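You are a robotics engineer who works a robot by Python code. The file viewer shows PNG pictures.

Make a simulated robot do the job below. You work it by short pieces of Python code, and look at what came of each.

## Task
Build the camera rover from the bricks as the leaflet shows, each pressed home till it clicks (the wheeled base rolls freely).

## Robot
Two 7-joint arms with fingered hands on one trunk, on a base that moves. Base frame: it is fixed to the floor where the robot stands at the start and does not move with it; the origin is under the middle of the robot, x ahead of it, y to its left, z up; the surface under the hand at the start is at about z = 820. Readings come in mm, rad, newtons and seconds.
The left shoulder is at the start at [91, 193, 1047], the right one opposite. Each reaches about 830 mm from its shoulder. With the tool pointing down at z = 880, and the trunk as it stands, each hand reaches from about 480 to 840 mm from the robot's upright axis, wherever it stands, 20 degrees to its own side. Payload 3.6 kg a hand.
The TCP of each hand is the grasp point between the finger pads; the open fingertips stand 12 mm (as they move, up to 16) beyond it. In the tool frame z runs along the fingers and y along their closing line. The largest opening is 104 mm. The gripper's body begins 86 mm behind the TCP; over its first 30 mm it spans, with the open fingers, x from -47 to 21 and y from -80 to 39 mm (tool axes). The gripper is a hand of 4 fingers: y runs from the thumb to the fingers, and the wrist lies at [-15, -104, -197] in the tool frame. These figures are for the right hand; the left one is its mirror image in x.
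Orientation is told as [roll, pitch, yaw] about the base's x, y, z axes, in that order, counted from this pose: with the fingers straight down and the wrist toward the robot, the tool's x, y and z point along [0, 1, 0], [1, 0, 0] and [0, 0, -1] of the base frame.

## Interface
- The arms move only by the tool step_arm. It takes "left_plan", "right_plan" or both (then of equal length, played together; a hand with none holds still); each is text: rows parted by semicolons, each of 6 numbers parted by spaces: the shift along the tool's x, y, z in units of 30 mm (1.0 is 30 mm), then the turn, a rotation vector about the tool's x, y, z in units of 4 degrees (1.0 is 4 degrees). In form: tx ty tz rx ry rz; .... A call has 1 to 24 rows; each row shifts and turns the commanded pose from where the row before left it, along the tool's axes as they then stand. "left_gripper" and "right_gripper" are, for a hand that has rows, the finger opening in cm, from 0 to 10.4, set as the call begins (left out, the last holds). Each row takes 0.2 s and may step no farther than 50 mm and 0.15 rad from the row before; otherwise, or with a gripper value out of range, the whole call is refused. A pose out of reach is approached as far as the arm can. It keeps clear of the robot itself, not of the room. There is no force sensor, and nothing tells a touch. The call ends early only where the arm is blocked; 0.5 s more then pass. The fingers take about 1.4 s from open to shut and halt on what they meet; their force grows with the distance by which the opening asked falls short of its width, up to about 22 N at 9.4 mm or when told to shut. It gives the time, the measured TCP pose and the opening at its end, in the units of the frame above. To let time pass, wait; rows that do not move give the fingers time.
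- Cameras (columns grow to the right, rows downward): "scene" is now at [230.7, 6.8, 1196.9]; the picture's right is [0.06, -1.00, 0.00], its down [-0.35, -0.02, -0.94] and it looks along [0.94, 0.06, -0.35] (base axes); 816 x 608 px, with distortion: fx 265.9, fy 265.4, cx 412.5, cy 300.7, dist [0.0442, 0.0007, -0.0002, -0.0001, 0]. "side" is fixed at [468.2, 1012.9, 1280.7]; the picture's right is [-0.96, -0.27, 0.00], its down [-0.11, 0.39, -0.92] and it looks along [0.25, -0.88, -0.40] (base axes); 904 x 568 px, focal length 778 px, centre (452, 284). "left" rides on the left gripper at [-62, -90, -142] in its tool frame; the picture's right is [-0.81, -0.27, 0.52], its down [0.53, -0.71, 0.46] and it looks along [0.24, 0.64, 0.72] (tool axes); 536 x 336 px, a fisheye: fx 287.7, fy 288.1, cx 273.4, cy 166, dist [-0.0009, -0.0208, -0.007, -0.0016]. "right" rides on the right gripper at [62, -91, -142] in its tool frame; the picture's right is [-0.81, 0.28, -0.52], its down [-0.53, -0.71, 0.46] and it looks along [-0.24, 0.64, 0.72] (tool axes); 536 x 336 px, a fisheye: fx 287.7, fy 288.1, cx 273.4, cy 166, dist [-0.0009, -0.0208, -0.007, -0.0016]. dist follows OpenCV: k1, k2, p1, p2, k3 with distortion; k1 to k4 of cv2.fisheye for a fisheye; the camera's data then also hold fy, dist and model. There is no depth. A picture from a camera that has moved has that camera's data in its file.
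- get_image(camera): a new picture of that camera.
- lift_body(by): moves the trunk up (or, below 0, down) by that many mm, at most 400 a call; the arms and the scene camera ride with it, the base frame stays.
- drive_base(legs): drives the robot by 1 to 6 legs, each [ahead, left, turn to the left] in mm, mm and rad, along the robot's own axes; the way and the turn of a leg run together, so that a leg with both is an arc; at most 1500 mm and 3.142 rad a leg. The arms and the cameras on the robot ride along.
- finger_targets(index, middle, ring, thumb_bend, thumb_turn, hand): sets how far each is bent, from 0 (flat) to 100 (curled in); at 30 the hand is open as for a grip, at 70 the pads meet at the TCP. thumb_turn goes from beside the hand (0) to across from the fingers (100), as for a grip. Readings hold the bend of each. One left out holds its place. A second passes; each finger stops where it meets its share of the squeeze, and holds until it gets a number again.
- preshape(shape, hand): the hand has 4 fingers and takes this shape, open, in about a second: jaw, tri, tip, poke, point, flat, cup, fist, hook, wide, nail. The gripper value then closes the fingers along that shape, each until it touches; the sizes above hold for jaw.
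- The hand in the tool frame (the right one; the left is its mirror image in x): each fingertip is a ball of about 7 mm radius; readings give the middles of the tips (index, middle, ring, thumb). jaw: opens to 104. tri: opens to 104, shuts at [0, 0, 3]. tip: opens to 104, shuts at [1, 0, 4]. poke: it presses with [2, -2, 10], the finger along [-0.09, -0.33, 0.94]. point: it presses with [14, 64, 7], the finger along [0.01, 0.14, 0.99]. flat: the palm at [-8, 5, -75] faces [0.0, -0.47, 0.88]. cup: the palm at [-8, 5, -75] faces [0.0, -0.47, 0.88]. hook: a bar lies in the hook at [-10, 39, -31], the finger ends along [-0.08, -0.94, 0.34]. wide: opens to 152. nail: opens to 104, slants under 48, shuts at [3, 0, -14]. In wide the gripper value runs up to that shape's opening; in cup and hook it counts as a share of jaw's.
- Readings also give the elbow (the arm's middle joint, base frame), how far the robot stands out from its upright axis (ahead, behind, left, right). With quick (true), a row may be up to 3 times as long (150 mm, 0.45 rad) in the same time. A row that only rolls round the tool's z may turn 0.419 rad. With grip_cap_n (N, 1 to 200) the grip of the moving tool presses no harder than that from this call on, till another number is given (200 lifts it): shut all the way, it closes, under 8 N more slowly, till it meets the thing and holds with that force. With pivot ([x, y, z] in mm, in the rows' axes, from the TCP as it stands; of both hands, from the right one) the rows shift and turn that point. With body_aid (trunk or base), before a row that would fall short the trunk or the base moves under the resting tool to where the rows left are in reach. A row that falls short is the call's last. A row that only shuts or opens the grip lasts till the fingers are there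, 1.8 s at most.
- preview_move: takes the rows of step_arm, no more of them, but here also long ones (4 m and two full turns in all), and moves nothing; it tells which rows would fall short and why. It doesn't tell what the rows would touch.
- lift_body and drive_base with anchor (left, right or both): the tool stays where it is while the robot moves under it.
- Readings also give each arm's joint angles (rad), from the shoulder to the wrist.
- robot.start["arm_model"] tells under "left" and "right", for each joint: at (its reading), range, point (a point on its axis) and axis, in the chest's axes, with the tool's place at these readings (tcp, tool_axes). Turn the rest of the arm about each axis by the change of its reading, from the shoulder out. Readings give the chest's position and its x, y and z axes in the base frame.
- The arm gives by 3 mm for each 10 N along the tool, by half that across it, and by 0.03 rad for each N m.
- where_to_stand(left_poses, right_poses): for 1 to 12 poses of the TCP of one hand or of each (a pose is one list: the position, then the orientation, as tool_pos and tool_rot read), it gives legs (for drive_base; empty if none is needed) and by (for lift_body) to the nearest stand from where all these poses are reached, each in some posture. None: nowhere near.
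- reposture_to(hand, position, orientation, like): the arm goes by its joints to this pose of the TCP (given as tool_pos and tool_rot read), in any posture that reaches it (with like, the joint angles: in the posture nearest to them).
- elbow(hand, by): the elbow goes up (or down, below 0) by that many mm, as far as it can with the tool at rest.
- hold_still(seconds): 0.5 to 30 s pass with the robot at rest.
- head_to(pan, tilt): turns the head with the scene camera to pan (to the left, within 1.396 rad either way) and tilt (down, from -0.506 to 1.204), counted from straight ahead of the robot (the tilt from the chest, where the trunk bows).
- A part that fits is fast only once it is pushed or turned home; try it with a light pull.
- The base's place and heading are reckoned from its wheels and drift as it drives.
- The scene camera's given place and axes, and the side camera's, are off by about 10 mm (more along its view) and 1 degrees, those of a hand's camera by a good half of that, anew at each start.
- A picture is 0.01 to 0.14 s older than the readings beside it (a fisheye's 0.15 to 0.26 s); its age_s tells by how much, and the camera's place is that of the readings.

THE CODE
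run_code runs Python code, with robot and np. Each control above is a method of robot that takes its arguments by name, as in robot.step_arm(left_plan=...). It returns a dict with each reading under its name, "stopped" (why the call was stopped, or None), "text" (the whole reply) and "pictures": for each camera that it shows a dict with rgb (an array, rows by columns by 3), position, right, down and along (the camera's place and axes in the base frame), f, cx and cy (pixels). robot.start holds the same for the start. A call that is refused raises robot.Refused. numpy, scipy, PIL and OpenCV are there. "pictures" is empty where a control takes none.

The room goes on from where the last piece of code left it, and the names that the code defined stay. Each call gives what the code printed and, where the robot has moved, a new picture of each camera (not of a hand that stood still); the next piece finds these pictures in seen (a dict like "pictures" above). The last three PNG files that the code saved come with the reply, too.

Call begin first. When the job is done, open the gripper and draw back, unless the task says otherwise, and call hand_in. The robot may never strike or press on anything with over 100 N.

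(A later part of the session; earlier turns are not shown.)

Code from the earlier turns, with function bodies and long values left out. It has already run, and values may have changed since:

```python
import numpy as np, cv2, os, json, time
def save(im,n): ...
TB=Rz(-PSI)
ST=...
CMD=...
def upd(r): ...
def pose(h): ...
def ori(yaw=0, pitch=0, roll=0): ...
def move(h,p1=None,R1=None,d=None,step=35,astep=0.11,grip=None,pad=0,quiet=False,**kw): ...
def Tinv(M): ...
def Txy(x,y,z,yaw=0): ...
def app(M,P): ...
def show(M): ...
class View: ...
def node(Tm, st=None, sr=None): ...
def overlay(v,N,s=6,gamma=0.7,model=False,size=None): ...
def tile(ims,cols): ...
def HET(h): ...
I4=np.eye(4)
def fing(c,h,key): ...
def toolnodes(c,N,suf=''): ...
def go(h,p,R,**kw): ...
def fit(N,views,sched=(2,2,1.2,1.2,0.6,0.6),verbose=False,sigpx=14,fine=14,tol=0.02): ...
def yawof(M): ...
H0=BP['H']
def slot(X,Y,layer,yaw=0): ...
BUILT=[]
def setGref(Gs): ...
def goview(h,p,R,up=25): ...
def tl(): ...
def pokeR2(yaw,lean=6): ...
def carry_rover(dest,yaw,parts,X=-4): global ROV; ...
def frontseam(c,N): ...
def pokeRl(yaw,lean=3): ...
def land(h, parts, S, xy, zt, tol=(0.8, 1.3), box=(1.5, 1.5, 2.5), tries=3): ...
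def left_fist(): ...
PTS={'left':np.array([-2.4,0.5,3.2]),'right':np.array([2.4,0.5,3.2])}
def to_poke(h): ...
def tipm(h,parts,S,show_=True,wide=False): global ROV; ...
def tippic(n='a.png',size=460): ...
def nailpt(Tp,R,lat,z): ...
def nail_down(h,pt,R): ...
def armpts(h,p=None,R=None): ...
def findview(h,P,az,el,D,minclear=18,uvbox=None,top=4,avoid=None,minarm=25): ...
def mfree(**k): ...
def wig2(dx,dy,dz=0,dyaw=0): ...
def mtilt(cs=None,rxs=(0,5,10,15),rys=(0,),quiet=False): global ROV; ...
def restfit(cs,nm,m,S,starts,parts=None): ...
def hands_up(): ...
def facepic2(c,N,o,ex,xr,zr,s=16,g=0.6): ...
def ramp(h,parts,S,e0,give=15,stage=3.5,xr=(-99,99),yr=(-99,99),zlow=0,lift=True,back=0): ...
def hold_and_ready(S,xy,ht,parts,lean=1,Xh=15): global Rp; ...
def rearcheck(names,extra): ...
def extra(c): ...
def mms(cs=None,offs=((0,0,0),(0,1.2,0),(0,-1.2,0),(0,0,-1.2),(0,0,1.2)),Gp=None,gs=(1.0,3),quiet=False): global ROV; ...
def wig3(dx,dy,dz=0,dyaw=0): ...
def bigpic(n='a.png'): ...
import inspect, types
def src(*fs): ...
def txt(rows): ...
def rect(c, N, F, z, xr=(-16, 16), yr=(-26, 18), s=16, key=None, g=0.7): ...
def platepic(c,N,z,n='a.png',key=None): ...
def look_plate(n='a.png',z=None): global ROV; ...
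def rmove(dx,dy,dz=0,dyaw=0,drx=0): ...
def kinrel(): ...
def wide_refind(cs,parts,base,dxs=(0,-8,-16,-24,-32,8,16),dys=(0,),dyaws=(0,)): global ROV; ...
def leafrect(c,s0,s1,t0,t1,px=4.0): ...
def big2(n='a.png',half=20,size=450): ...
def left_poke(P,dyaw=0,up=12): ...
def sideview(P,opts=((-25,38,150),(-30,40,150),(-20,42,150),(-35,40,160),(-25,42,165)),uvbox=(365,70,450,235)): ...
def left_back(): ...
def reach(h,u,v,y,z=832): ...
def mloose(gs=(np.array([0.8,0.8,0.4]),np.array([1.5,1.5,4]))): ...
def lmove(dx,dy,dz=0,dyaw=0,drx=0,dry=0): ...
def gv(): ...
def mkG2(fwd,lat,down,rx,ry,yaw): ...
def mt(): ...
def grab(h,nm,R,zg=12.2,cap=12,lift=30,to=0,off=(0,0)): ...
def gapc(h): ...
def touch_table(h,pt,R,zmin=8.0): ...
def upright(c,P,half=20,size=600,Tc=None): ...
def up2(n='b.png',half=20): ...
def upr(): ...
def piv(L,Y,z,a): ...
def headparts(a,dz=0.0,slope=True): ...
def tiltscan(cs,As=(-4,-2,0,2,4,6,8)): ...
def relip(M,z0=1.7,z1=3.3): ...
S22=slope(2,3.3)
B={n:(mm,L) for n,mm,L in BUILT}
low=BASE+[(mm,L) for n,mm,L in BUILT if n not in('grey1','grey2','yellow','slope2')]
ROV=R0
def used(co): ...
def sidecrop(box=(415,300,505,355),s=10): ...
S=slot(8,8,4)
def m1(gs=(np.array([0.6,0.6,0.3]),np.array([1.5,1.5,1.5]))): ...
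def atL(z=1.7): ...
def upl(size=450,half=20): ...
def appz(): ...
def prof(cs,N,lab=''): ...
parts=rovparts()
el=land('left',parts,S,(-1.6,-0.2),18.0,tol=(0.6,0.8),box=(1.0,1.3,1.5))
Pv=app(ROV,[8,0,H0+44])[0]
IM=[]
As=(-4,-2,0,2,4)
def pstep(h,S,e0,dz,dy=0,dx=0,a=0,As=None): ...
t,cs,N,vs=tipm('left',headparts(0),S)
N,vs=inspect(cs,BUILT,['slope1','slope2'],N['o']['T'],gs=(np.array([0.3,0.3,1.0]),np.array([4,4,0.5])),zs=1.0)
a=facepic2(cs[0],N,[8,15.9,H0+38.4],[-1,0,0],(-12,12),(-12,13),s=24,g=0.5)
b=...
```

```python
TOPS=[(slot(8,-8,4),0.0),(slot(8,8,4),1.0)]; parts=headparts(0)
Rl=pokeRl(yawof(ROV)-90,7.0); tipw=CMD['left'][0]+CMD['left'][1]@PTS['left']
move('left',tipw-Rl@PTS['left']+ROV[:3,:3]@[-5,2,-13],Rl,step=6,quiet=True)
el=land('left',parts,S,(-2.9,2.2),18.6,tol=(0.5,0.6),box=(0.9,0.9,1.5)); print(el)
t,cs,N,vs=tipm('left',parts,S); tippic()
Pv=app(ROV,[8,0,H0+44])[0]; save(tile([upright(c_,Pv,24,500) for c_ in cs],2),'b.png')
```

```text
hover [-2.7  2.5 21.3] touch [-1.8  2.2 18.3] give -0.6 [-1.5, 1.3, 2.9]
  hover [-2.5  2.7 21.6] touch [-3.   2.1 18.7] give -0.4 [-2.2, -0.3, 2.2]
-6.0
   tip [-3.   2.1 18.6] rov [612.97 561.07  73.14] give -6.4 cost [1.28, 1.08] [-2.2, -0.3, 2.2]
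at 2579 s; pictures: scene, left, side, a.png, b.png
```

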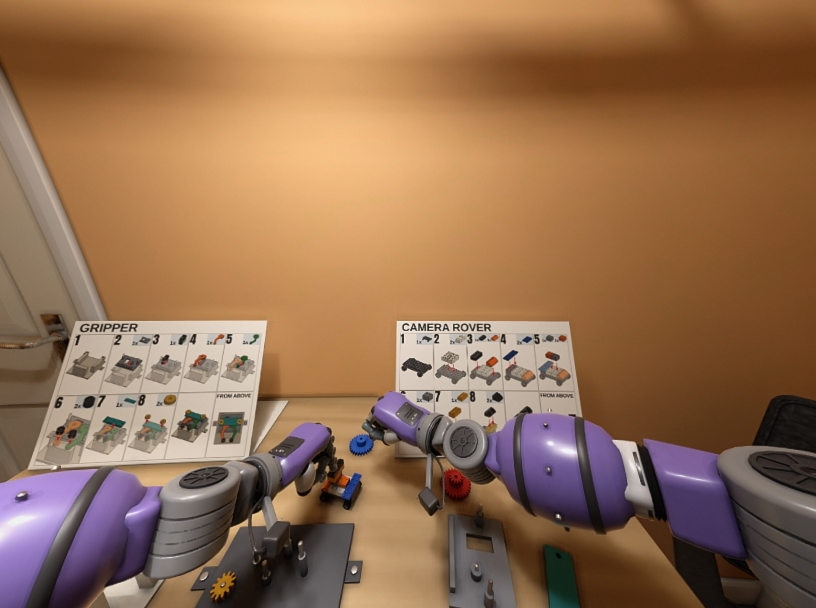

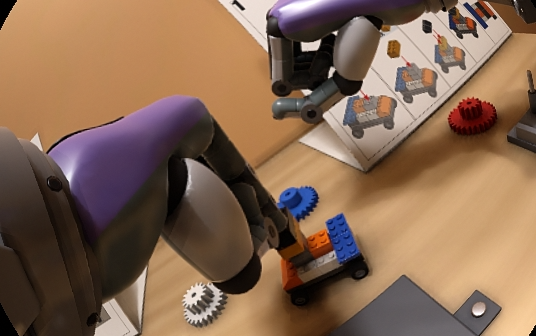

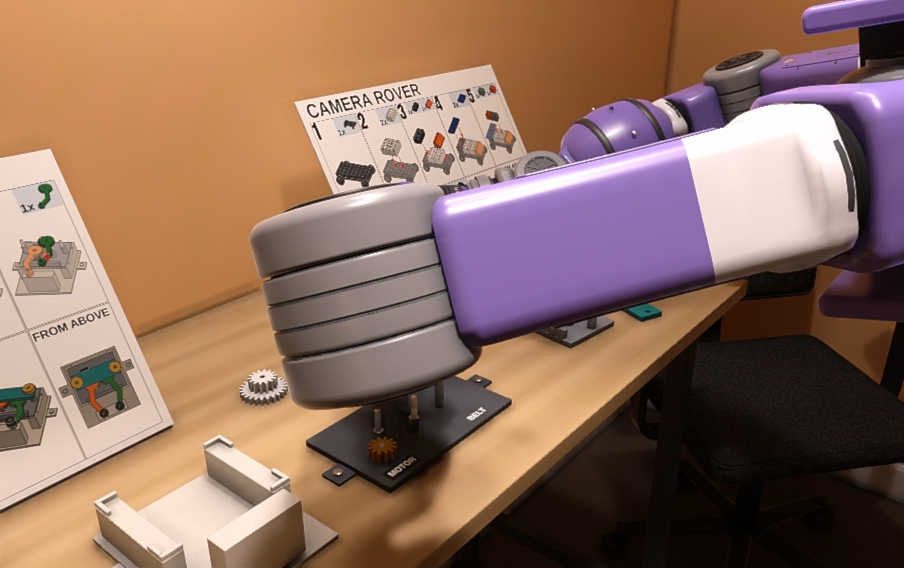

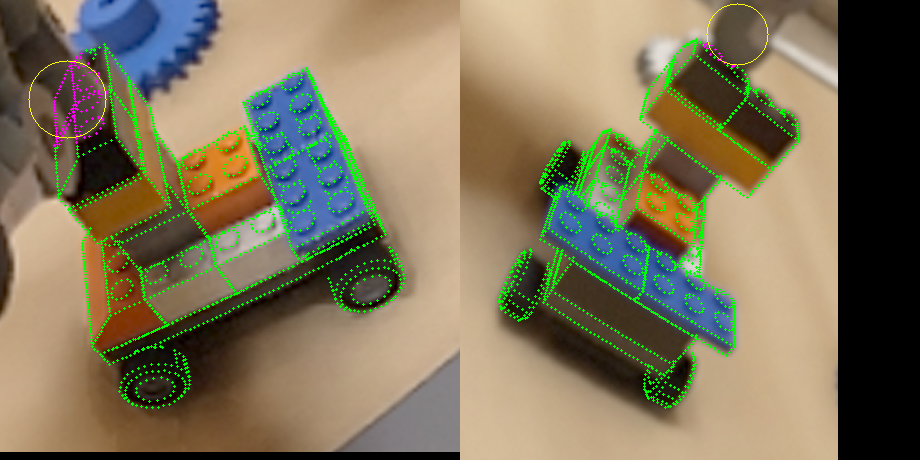

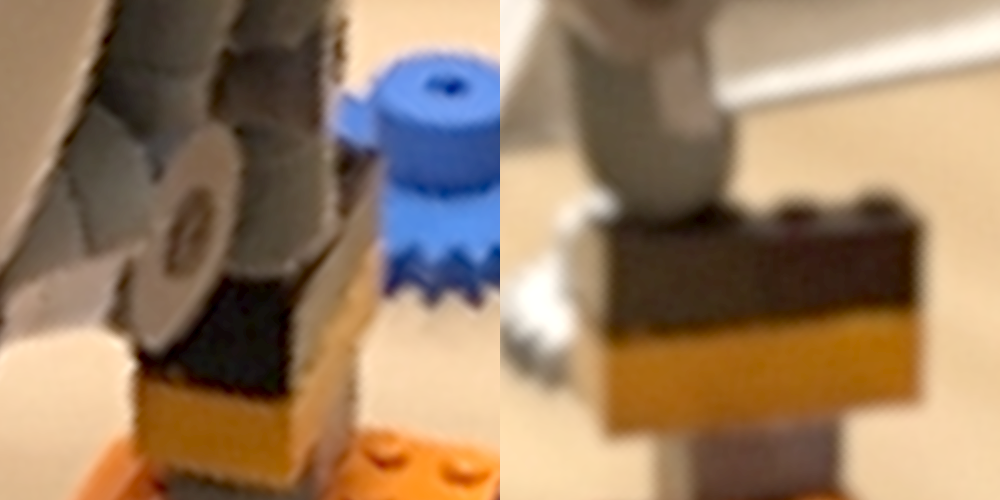

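```python
IM=[]; TOPS=[(slot(8,-8,4),0.0),(slot(8,8,4),0.6)]
for dz in (1.5,1.5,2.0,2.0):
    t,cur,cs,ta=pstep('left',S,-6.0,dz,dy=-0.05*dz,As=As)
    if t[2]<16.5 or not -5.3<t[0]<-0.8 or abs(ta)>2.5 or abs(ST['left_fingertips'][0][1]-0.5)>3: print('stop'); break
save(tile(IM,3),'b.png')
```

```text
~2 N tip [-3.3  2.7 18. ] rov [612.78 561.16  73.14] [-2.2, 1.2, 2.2] tilt (-0.0, array([1.25, 1.19, 1.16, 1.19, 1.26]))
   ~7 N tip [-3.1  1.5 18.1] rov [613.05 561.26  73.03] [-3.0, 1.3, 4.1] tilt (-0.7, array([1.24, 1.19, 1.18, 1.22, 1.28]))
   ~10 N tip [-3.4  0.5 17.5] rov [612.91 560.37  73.15] [-2.1, -2.6, 1.5] tilt (-0.9, array([1.23, 1.17, 1.17, 1.21, 1.27]))
stop
at 2583 s; pictures: scene, side, b.png
```

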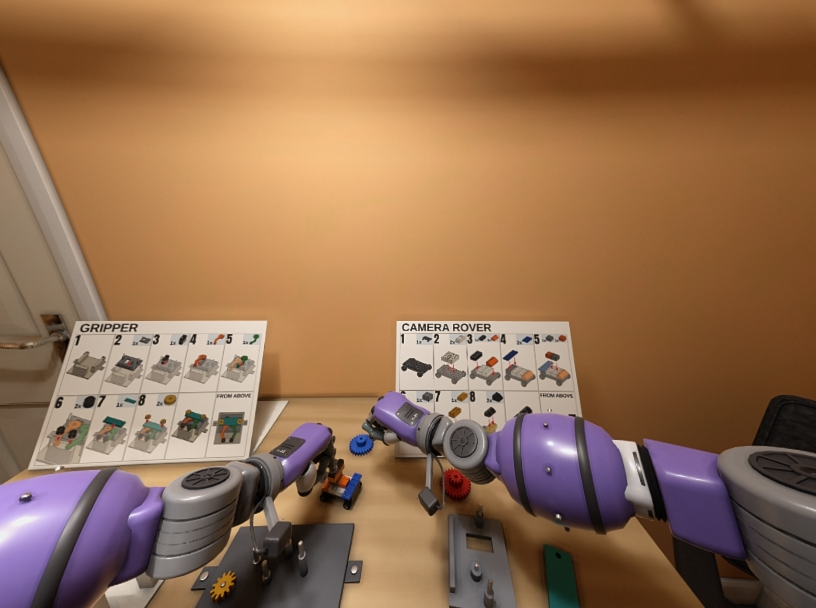

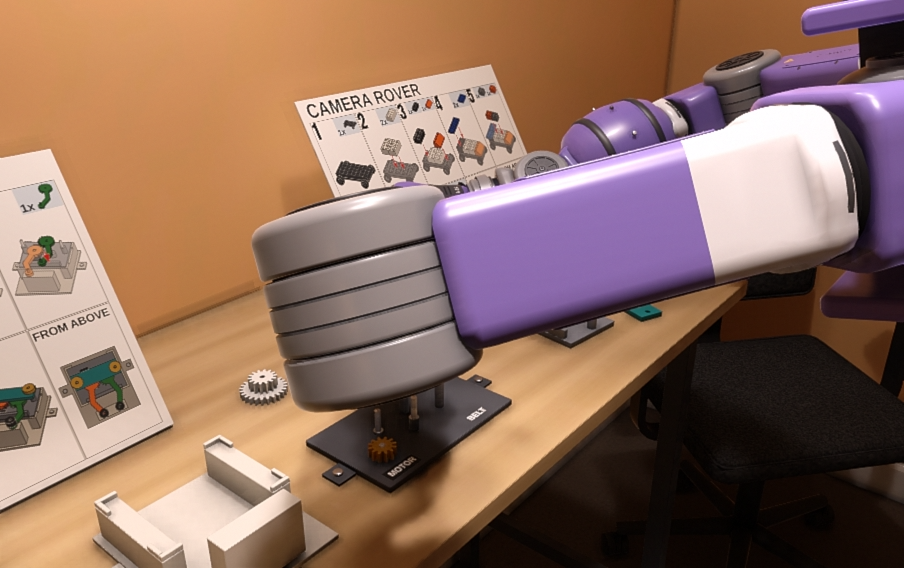

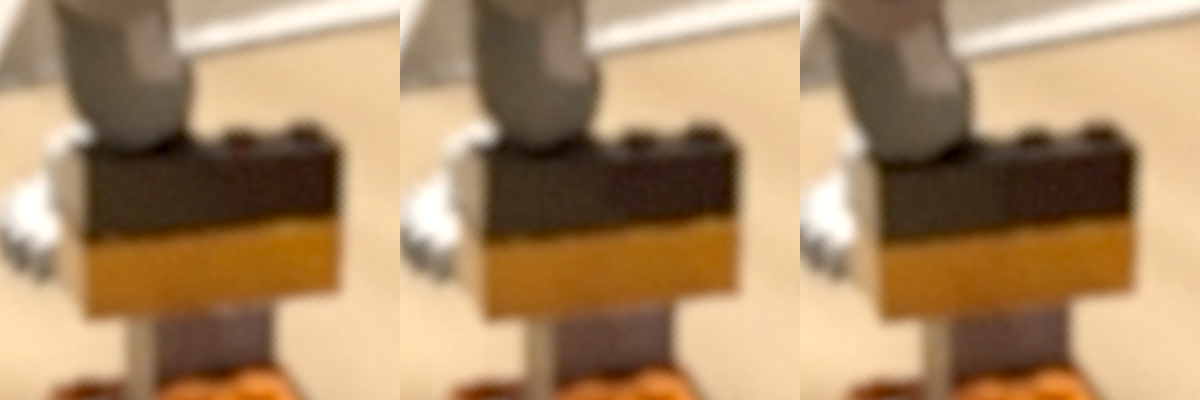

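```python
move('left',d=[0,0,5],step=1.5,quiet=True); move('left',d=[0,0,14],step=5,quiet=True)
Rl=pokeRl(yawof(ROV)-90,4.5); tipw=CMD['left'][0]+CMD['left'][1]@PTS['left']; move('left',tipw-Rl@PTS['left'],Rl,step=6,quiet=True)
t,cs,N,vs=tipm('left',headparts(0),S)
N,vs=inspect(cs,BUILT,['slope1','slope2'],N['o']['T'],gs=(np.array([0.3,0.3,1.0]),np.array([4,4,0.5])),zs=1.0)
save(upright(cs[1],app(ROV,[8,0,H0+40])[0],20,600),'a.png')
move('right',d=[-15,-10,35],step=10,quiet=True); go('right',[590,430,950],ori(65,-20),quiet=True); to_poke('right')
Rp=pokeR2(yawof(ROV),1); tw=app(ROV,[-48,0,H0+9])[0]; bk=-ROV[:3,0]
go('right',tw+bk*35+[0,0,40]-Rp@PTS['right'],Rp,quiet=True); go('right',tw+bk*6+[0,0,8]-Rp@PTS['right'],Rp,step=10,quiet=True)
t,cs,N,vs=tipm('right',headparts(0),Txy(0,0,H0)); tippic('b.png')
```

```text
tip [-4.3  2.  33.2] rov [613.09 562.75  73.23] give -4.3 cost [1.23, 1.07] [-2.0, 0.4, 3.0]
slope1 [-0.03  0.1   1.   -0.65 -3.46  0.31] sd [0.1  0.13 0.12 0.62 0.59 0.36]
slope2 [ 0.39  0.4   0.55 -0.02  0.14 -0.02] sd [0.2  0.14 0.18 0.9  1.31 0.47]
right [ 3.  -5.4  1. ] [ 15.1   3.2 -35. ] [73.0, 93.0, 95.0, 100.0, 88.0]
right [1.7 0.6 2.7] [  5.9  -3.2 -40.4] [71.0, 93.0, 95.0, 100.0, 100.0]
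   tip [-50.6   9.1  13.6] rov [612.84 562.37  73.28] give -2.5 cost [1.28, 0.88] [1.7, 0.6, 2.7]
at 2599 s; pictures: scene, right, left, side, a.png, b.png
```

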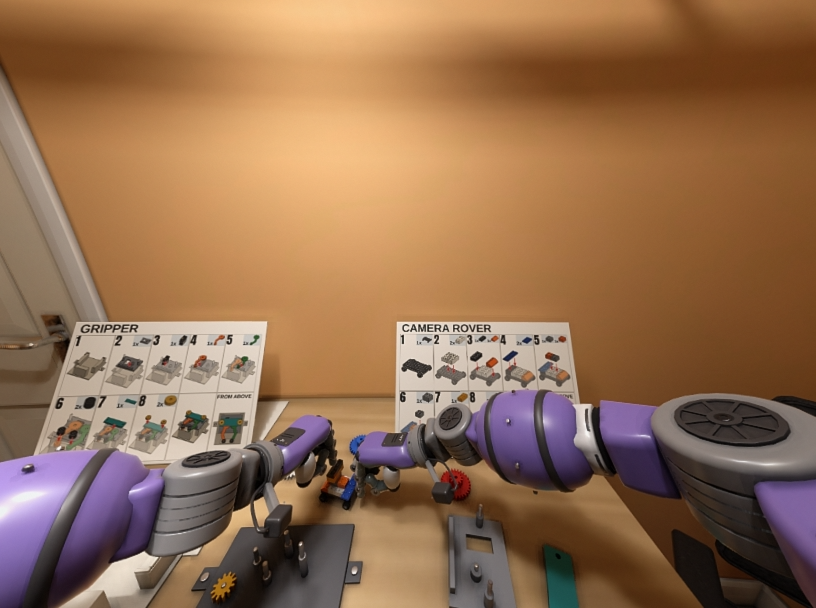

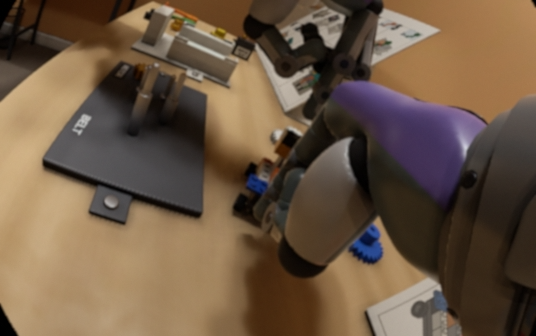

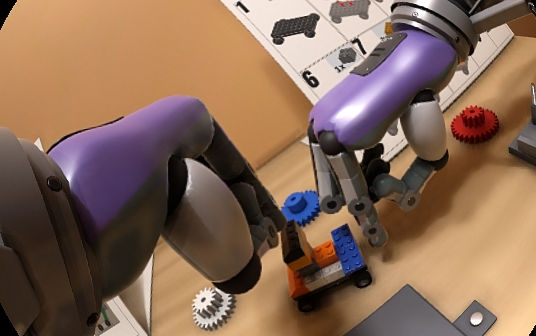

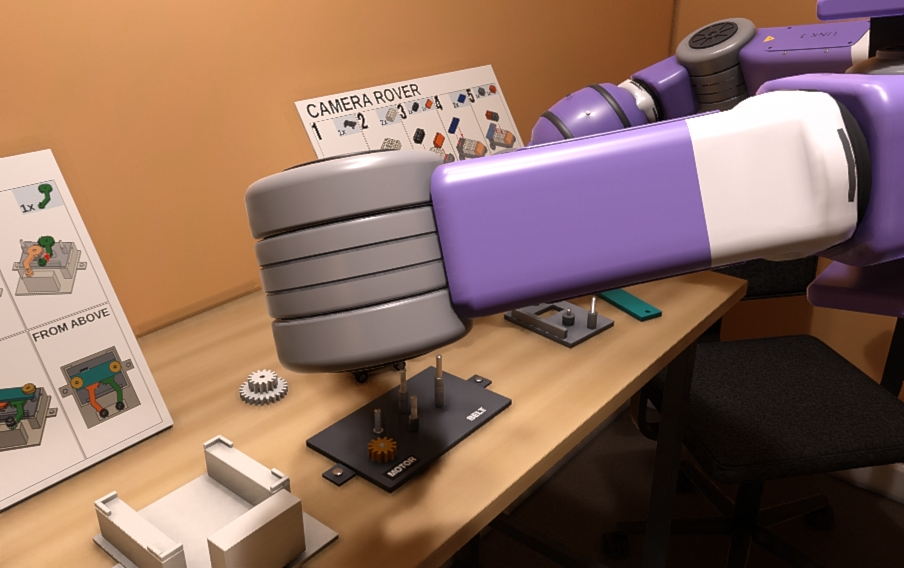

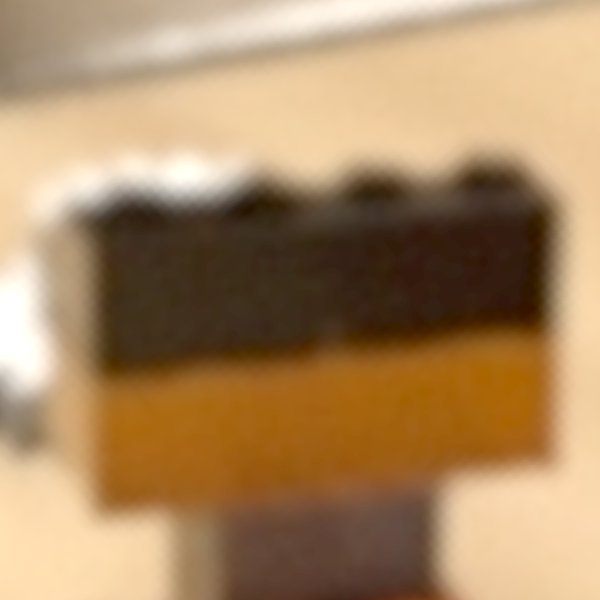

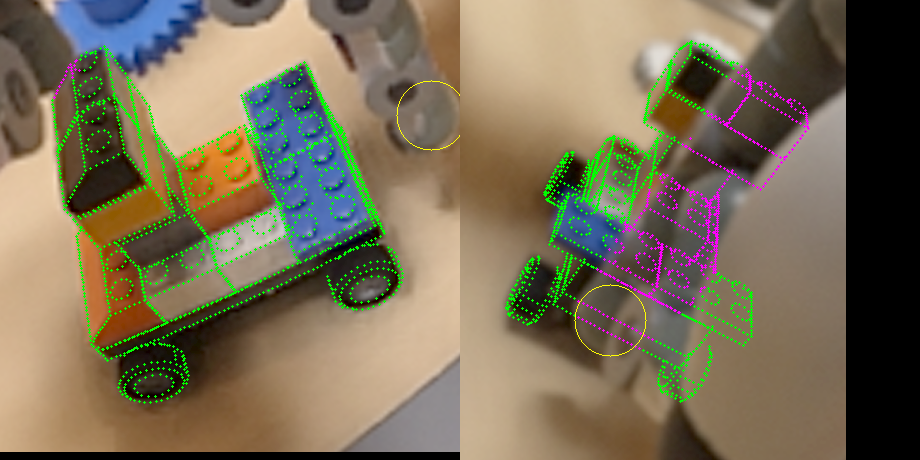

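```python
S0=Txy(0,0,H0)
for k in range(3):
    d=np.array([-42.0,4,8.0])-t
    if np.abs(d).max()<0.9: break
    move('right',d=ROV[:3,:3]@(d*[0.85,1,1]),step=2,quiet=True); t,cs,N,vs=tipm('right',headparts(0),S0)
parts=headparts(0)
move('left',d=[0,0,-7],step=4,quiet=True)
el=land('left',parts,S,(-2.2,0.6),17.9,tol=(0.5,0.7),box=(0.8,1.0,1.5)); print(el)
t,cs,N,vs=tipm('left',parts,S); tippic(); print(app(Tinv(N['o']['T']@S0)@N['right']['T'],PTS['right'])[0])
Pv=app(ROV,[-10,0,H0+30])[0]; save(tile([upright(c_,Pv,45,600) for c_ in cs],2),'b.png')
```

```text
tip [-42.    2.7   7.1] rov [612.71 561.9   73.17] give -4.4 cost [1.35, 0.94] [1.7, 0.6, 2.7]
   tip [-43.3   3.8   9.1] rov [612.58 562.14  73.2 ] give -2.6 cost [1.37, 0.93] [1.7, 0.6, 2.7]
   tip [-42.3   3.3   7.3] rov [613.27 561.53  73.22] give -3.7 cost [1.36, 0.92] [1.7, 0.6, 2.7]
  hover [-2.   1.1 20.6] touch [-1.9  1.2 18.4] give 0.4 [-2.4, 1.7, 3.7]
-6.0
   tip [-1.9  1.2 18.4] rov [613.1  560.99  73.31] give -5.6 cost [1.43, 0.9] [-2.4, 1.7, 3.7]
[-42.065   3.493   7.684]
at 2607 s; pictures: scene, right, left, side, a.png, b.png
```

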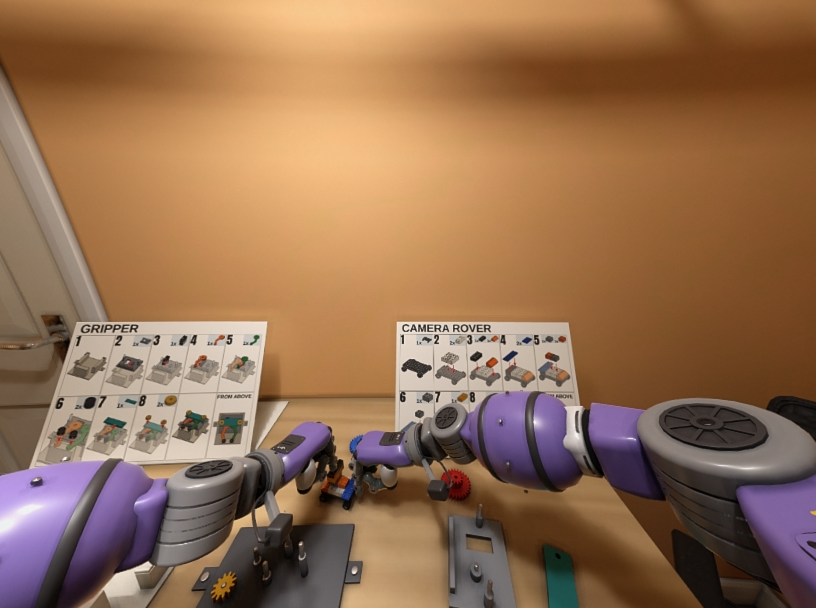

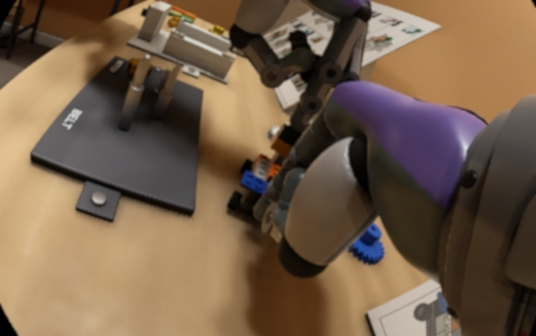

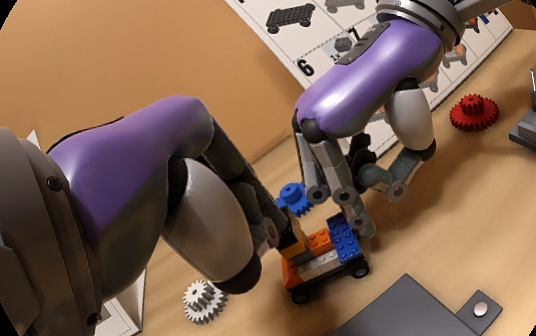

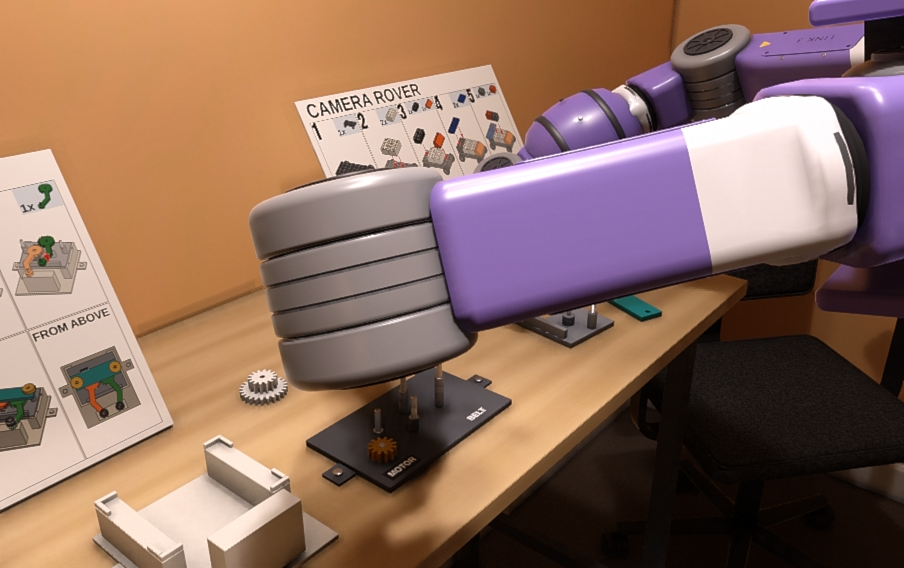

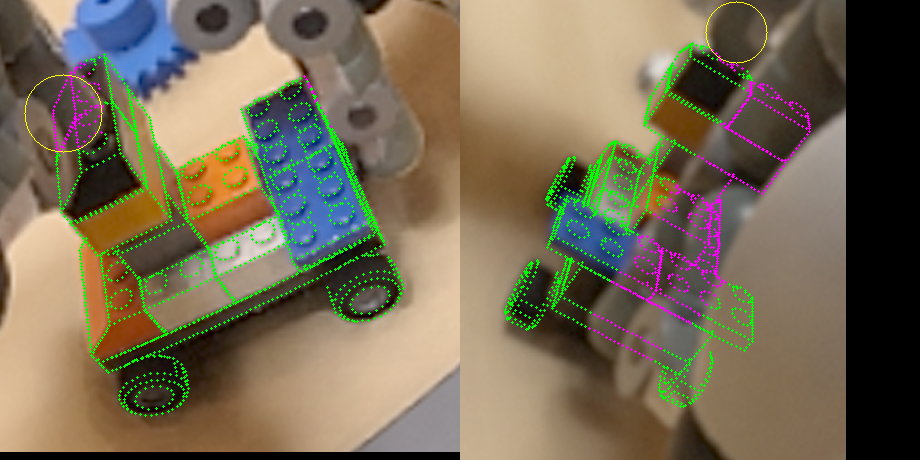

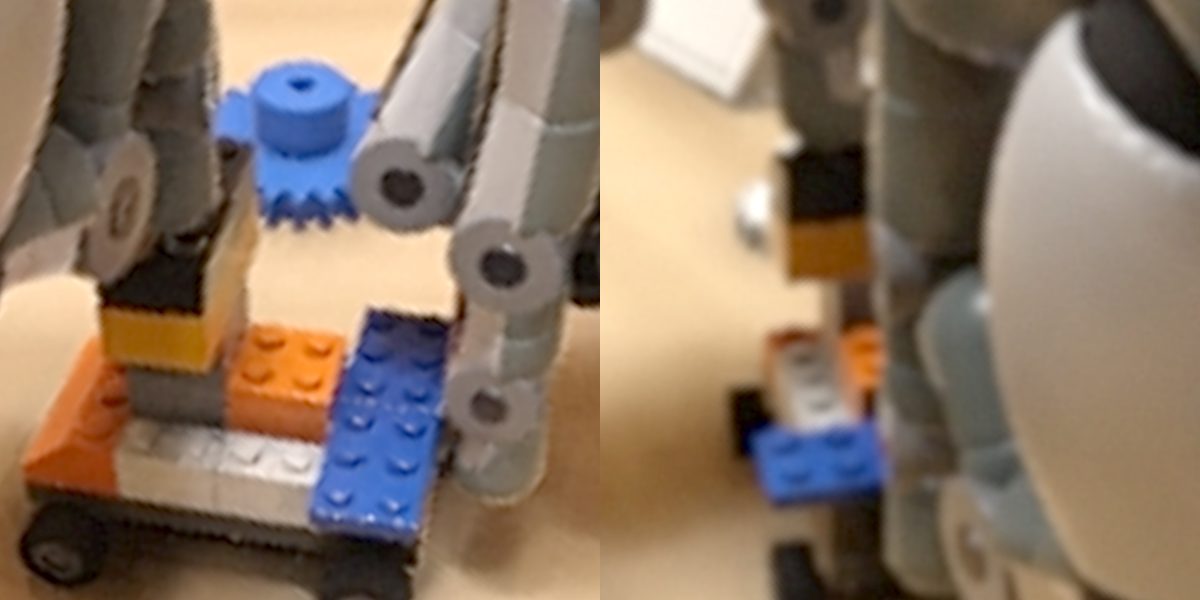

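```python
def pstep2(e0,dz,dy=0,dx=0):
    h='left'; move(h,d=ROV[:3,:3]@[dx,dy,-dz],step=1.0,quiet=True)
    t,cs,N,vs=tipm(h,headparts(0),S,False); cur=(pose(h)[0]-CMD[h][0])[2]-e0
    ta=tiltscan(cs,As); ch=app(Tinv(N['o']['T']@S0)@N['right']['T'],PTS['right'])[0]
    print('   ~%d N tip'%(cur/0.3),t.round(1),'rov',show(ROV)[[0,1,5]],ST[h+'_fingertips'][0],'tilt',ta[0],'stop at',ch[0].round(1))
    Pv=app(ROV,[8,8,H0+42])[0]; IM.append(np.vstack([upright(c_,Pv,20,300) for c_ in cs])); return t,cur,cs,ta[0]
IM=[]; TOPS=[(slot(8,-8,4),0.0),(slot(8,8,4),0.4)]
for dz in (1.5,2,2,2):
    t,cur,cs,ta=pstep2(-6.0,dz)
    if t[2]<16.2 or not -4.5<t[0]<0.2 or abs(ta)>2.5 or abs(t[1]-ST['left_fingertips'][0][1]+0.5)>2.7: print('stop'); break
save(np.hstack(IM),'b.png')
```

```text
~6 N tip [-2.   1.3 18.3] rov [613.01 560.7   73.21] [-2.4, 1.7, 3.7] tilt 0.5 stop at -41.8
   ~13 N tip [-1.7 -0.1 18.5] rov [613.5  560.52  73.27] [-1.8, 0.5, 3.1] tilt -0.2 stop at -40.6
   ~17 N tip [-1.9  1.  17.4] rov [612.93 562.09  73.26] [-2.3, 0.1, 3.2] tilt -4.0 stop at -43.8
stop
at 2613 s; pictures: scene, side, b.png
```

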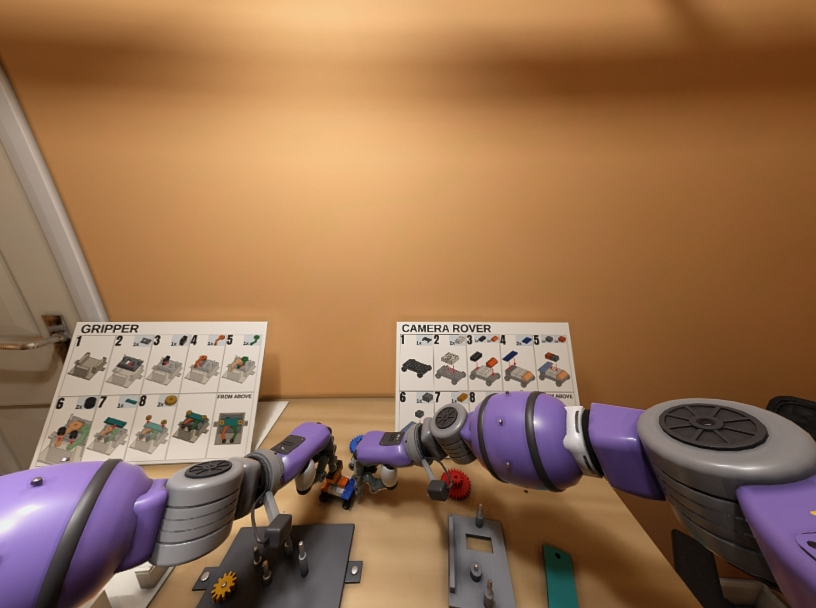

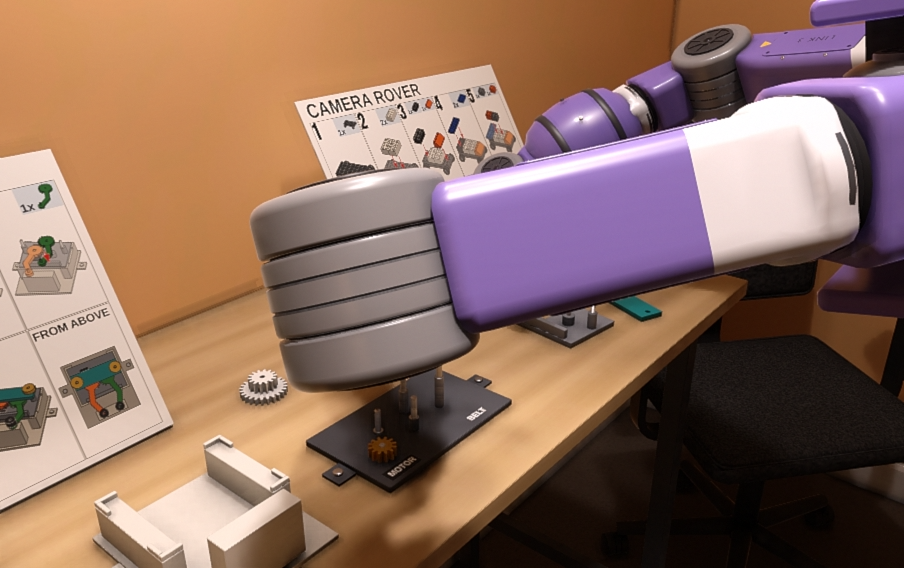

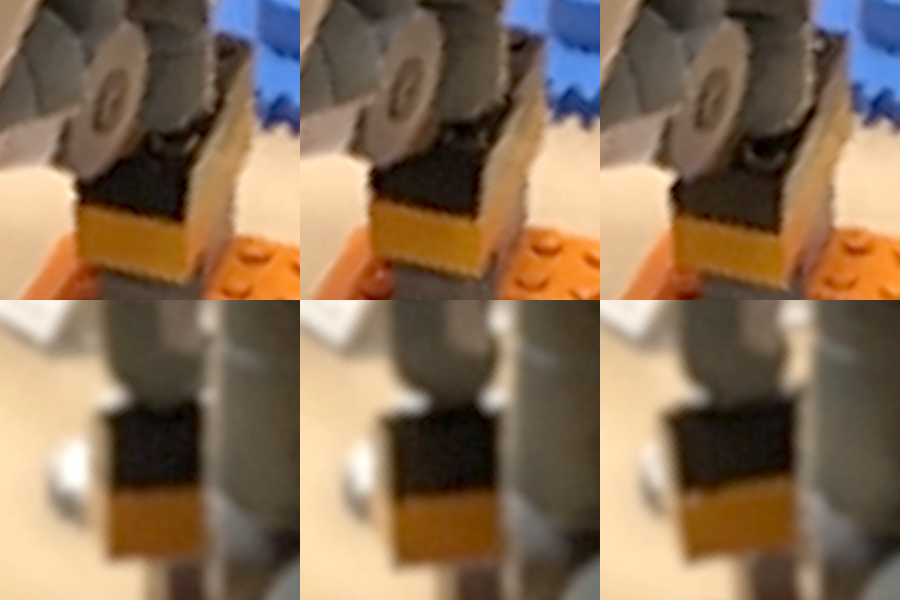

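```python
move('left',d=[0,0,7],step=1.5,quiet=True); move('left',d=[0,0,18],step=5,quiet=True)
move('right',d=-ROV[:3,0]*14,step=5,quiet=True); move('right',d=-ROV[:3,0]*20+[0,0,50],step=10,quiet=True)
go('right',[590,430,965],ori(60,-20),quiet=True,astep=0.09)
upd(robot.preshape(shape='tip',hand='right')); upd(robot.preshape(shape='fist',hand='right'))
Pv=app(ROV,[8,0,H0+34])[0]; r=findview('right',Pv,64,22,195,top=1) or findview('right',Pv,60,22,210,top=1); print(r[0][2]); goview('right',*r[0][:2])
t,cs,N,vs=tipm('left',headparts(-3),S); print(tiltscan(cs,(-8,-6,-4,-2,0,2)))
save(tile([upright(c_,Pv,28,600) for c_ in cs],2),'b.png')
```

```text
{'clear': 35, 'hand': 57, 'ypr': (70, -40, -40), 'uv': [67.0, 86.0], 'mg': 0.55, 'arm': 61, 'p': [707.0, 474.0, 948.0]}
   tip [-0.1 -0.1 36. ] rov [612.8  560.12  73.07] give -6.4 cost [1.5, 1.35] [-3.6, -0.4, 3.0]
(-8.0, array([1.33, 1.37, 1.4 , 1.43, 1.45, 1.44]))
at 2626 s; pictures: scene, right, left, side, b.png
```

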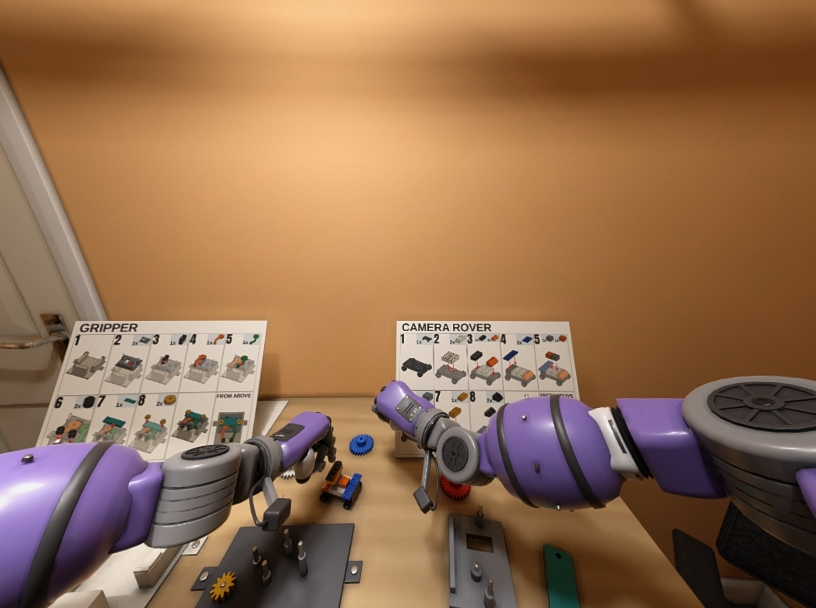

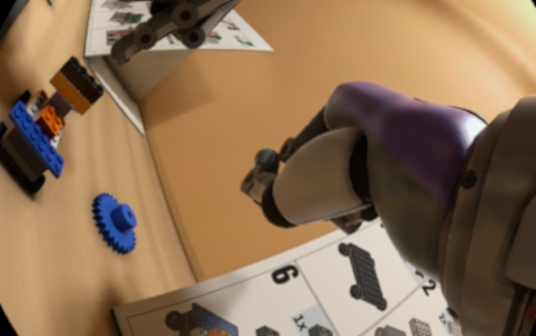

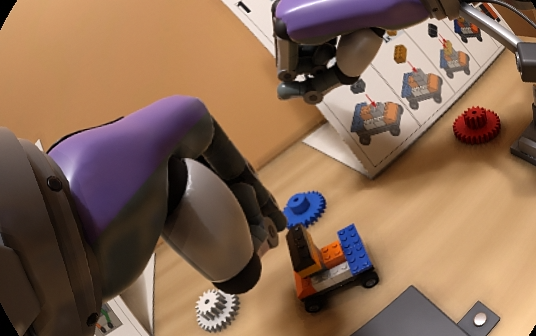

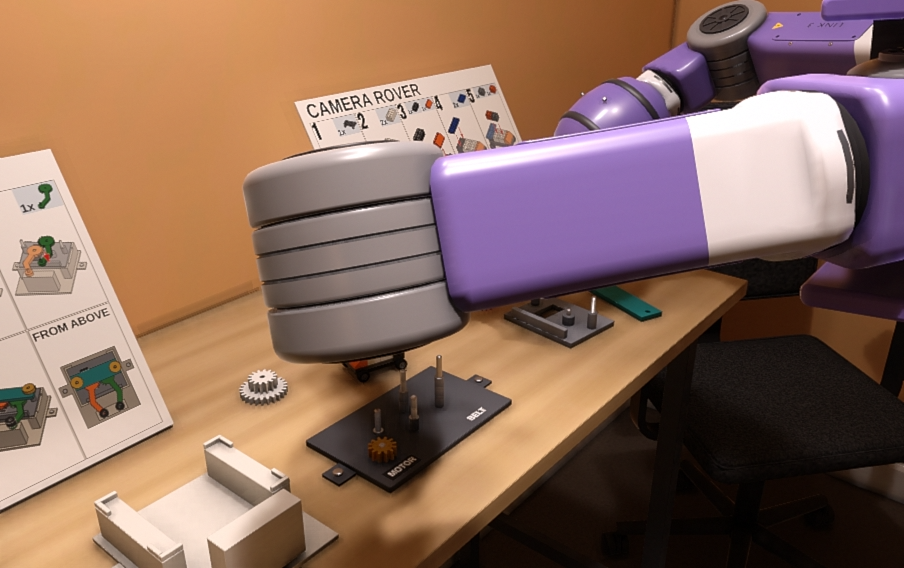

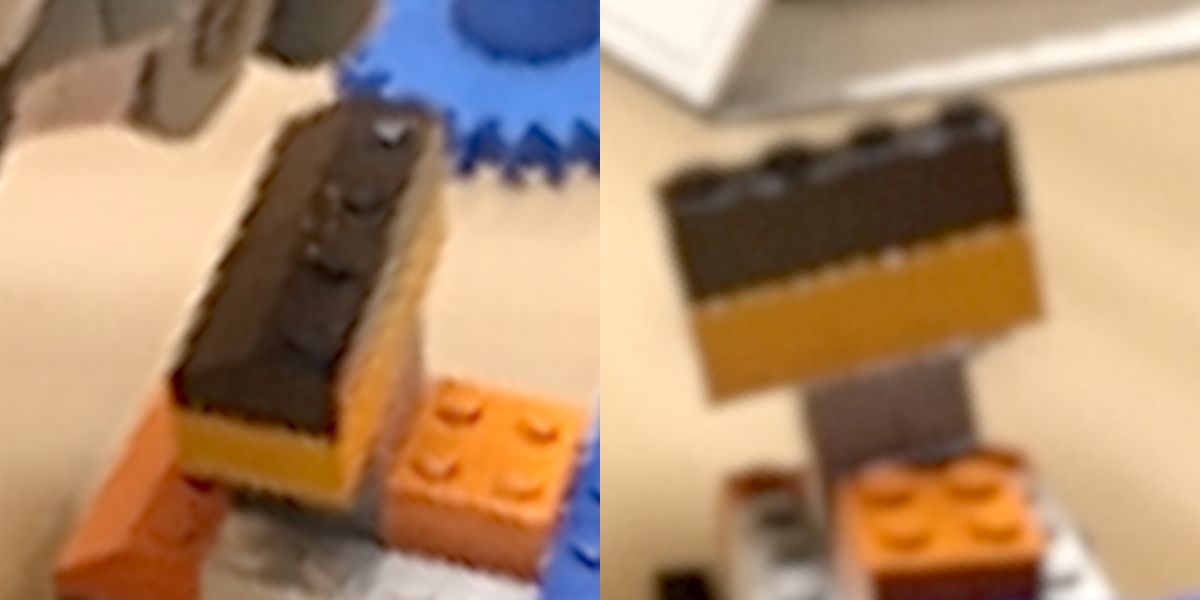

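```python
def headT(a):
    Y=-8 if a>0 else 8
    T1=piv(I4,Y,H0+9.6,a/3); T2=T1@piv(I4,Y,H0+19.2,a/3); T3=T2@piv(I4,Y,H0+28.8,a/3); return T1,T2,T3
def headparts(a):
    T1,T2,T3=headT(a)
    return low+[(B['grey1'][0],T1@B['grey1'][1]),(B['grey2'][0],T2@B['grey2'][1]),(B['yellow'][0],T3@B['yellow'][1])]+[(S22,T3@Txy(0,0,z_)@L_) for L_,z_ in TOPS]
TOPS=[(slot(8,-8,4),0.0),(slot(8,8,4),0.2)]
print(tiltscan(cs,(-16,-14,-12,-10,-8,-6)))
def headfit(cs,a,sd=(1.5,4)):
    T1,T2,T3=headT(a); c_=Txy(8,0,H0+38.4)
    N={'rov':node(ROV,[2,2,0.05],[0.02,0.02,2])}; toolnodes(cs[0],N); N['hd']=node(T3@c_,*sd); ci=Tinv(c_)
    objs=[(['rov'],low+[(B['grey1'][0],T1@B['grey1'][1]),(B['grey2'][0],T2@B['grey2'][1])]),(['rov','hd'],[(B['yellow'][0],ci@B['yellow'][1])]+[(S22,ci@Txy(0,0,z_)@L_) for L_,z_ in TOPS])]
    vs=[View(c,[c['name'],HET(c['name'])],objs,fing(c,'left','left')+fing(c,'right','right'),extra=extra(c),pad=10,S=3) for c in cs]
    fit(N,vs,(3,2,1.2,1.2,0.6),fine=8); return N,vs,show(Tinv(c_)@N['hd']['T'])
N,vs,hd=headfit(cs,-11); print(hd); save(tile([overlay(v,N,size=600,gamma=0.6) for v in vs],2),'a.png')
```

```text
(-14.5, array([1.23, 1.22, 1.25, 1.32, 1.37, 1.4 ]))
[ -0.04   6.04   2.11 -11.31  -0.32   0.91]
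at 2626 s; pictures: a.png
```

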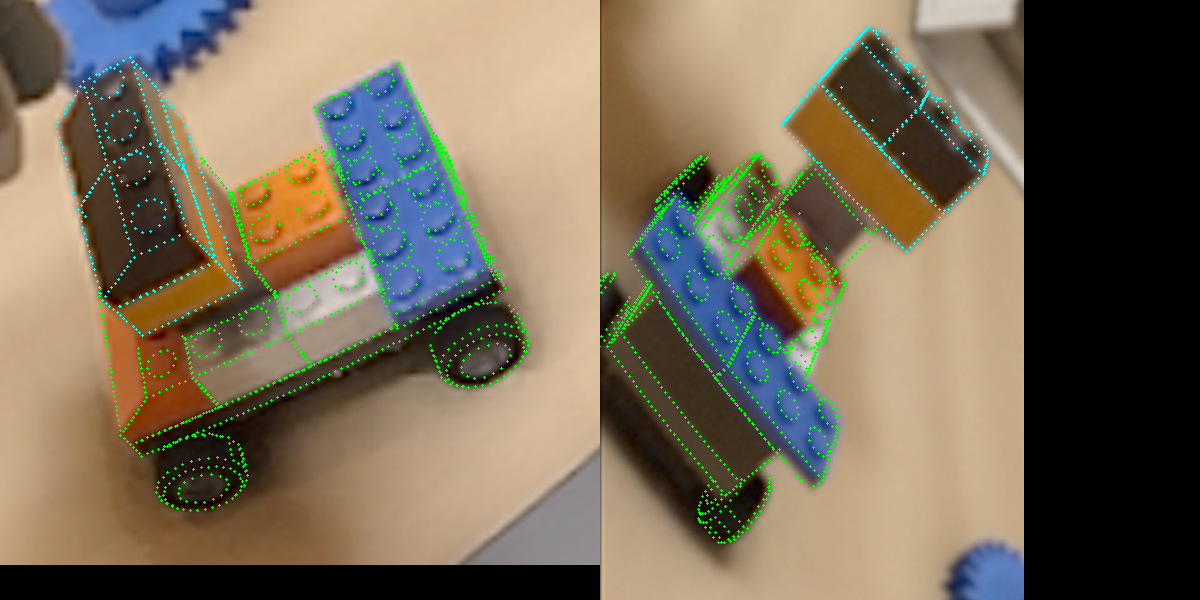

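```python
def headT(a):
    T1=piv(I4,-8 if a>0 else 8,H0+9.6,a); return T1,T1,T1
print(tiltscan(cs,(-15,-13,-11,-9,-7)))
S2=slot(8,-8,4); parts=headparts(-11.5)
tg=app(Tinv(S2)@headT(-11.5)[0]@S2,[-3.5,0,17.6])[0]; print(tg)
t,cs,N,vs=tipm('left',parts,S2)
move('left',d=ROV[:3,:3]@(tg+[0,0,8]-t),step=4,quiet=True)
el=land('left',parts,S2,tg[:2],tg[2]+0.3,tol=(0.6,0.7),box=(1.2,1.3,1.5))
t,cs,N,vs=tipm('left',parts,S2); N,vs,hd=headfit(cs,-11); print(hd)
save(tile([upright(c_,Pv+[0,0,8],28,600) for c_ in cs],2),'b.png')
```

```text
(-10.7, array([1.34, 1.26, 1.19, 1.23, 1.31]))
[-3.5    9.572 19.858]
   tip [ 0.3 16.1 35.6] rov [613.08 559.79  72.67] give -6.4 cost [1.24, 1.15] [-3.6, -0.4, 3.0]
  hover [-3.1  9.8 23. ] touch [-5.   9.5 19.1] give -1.5 [-2.4, 0.5, 3.9]
  hover [-3.8  9.6 23.7] touch [-3.1  9.3 19.6] give -0.3 [-3.3, 0.0, 2.9]
   tip [-3.7  9.3 19.7] rov [614.07 563.32  72.74] give -6.3 cost [1.44, 1.26] [-2.4, 0.6, 3.4]
[-0.65  3.74  1.97 -6.4  -0.91  1.13]
at 2636 s; pictures: scene, left, side, b.png
```

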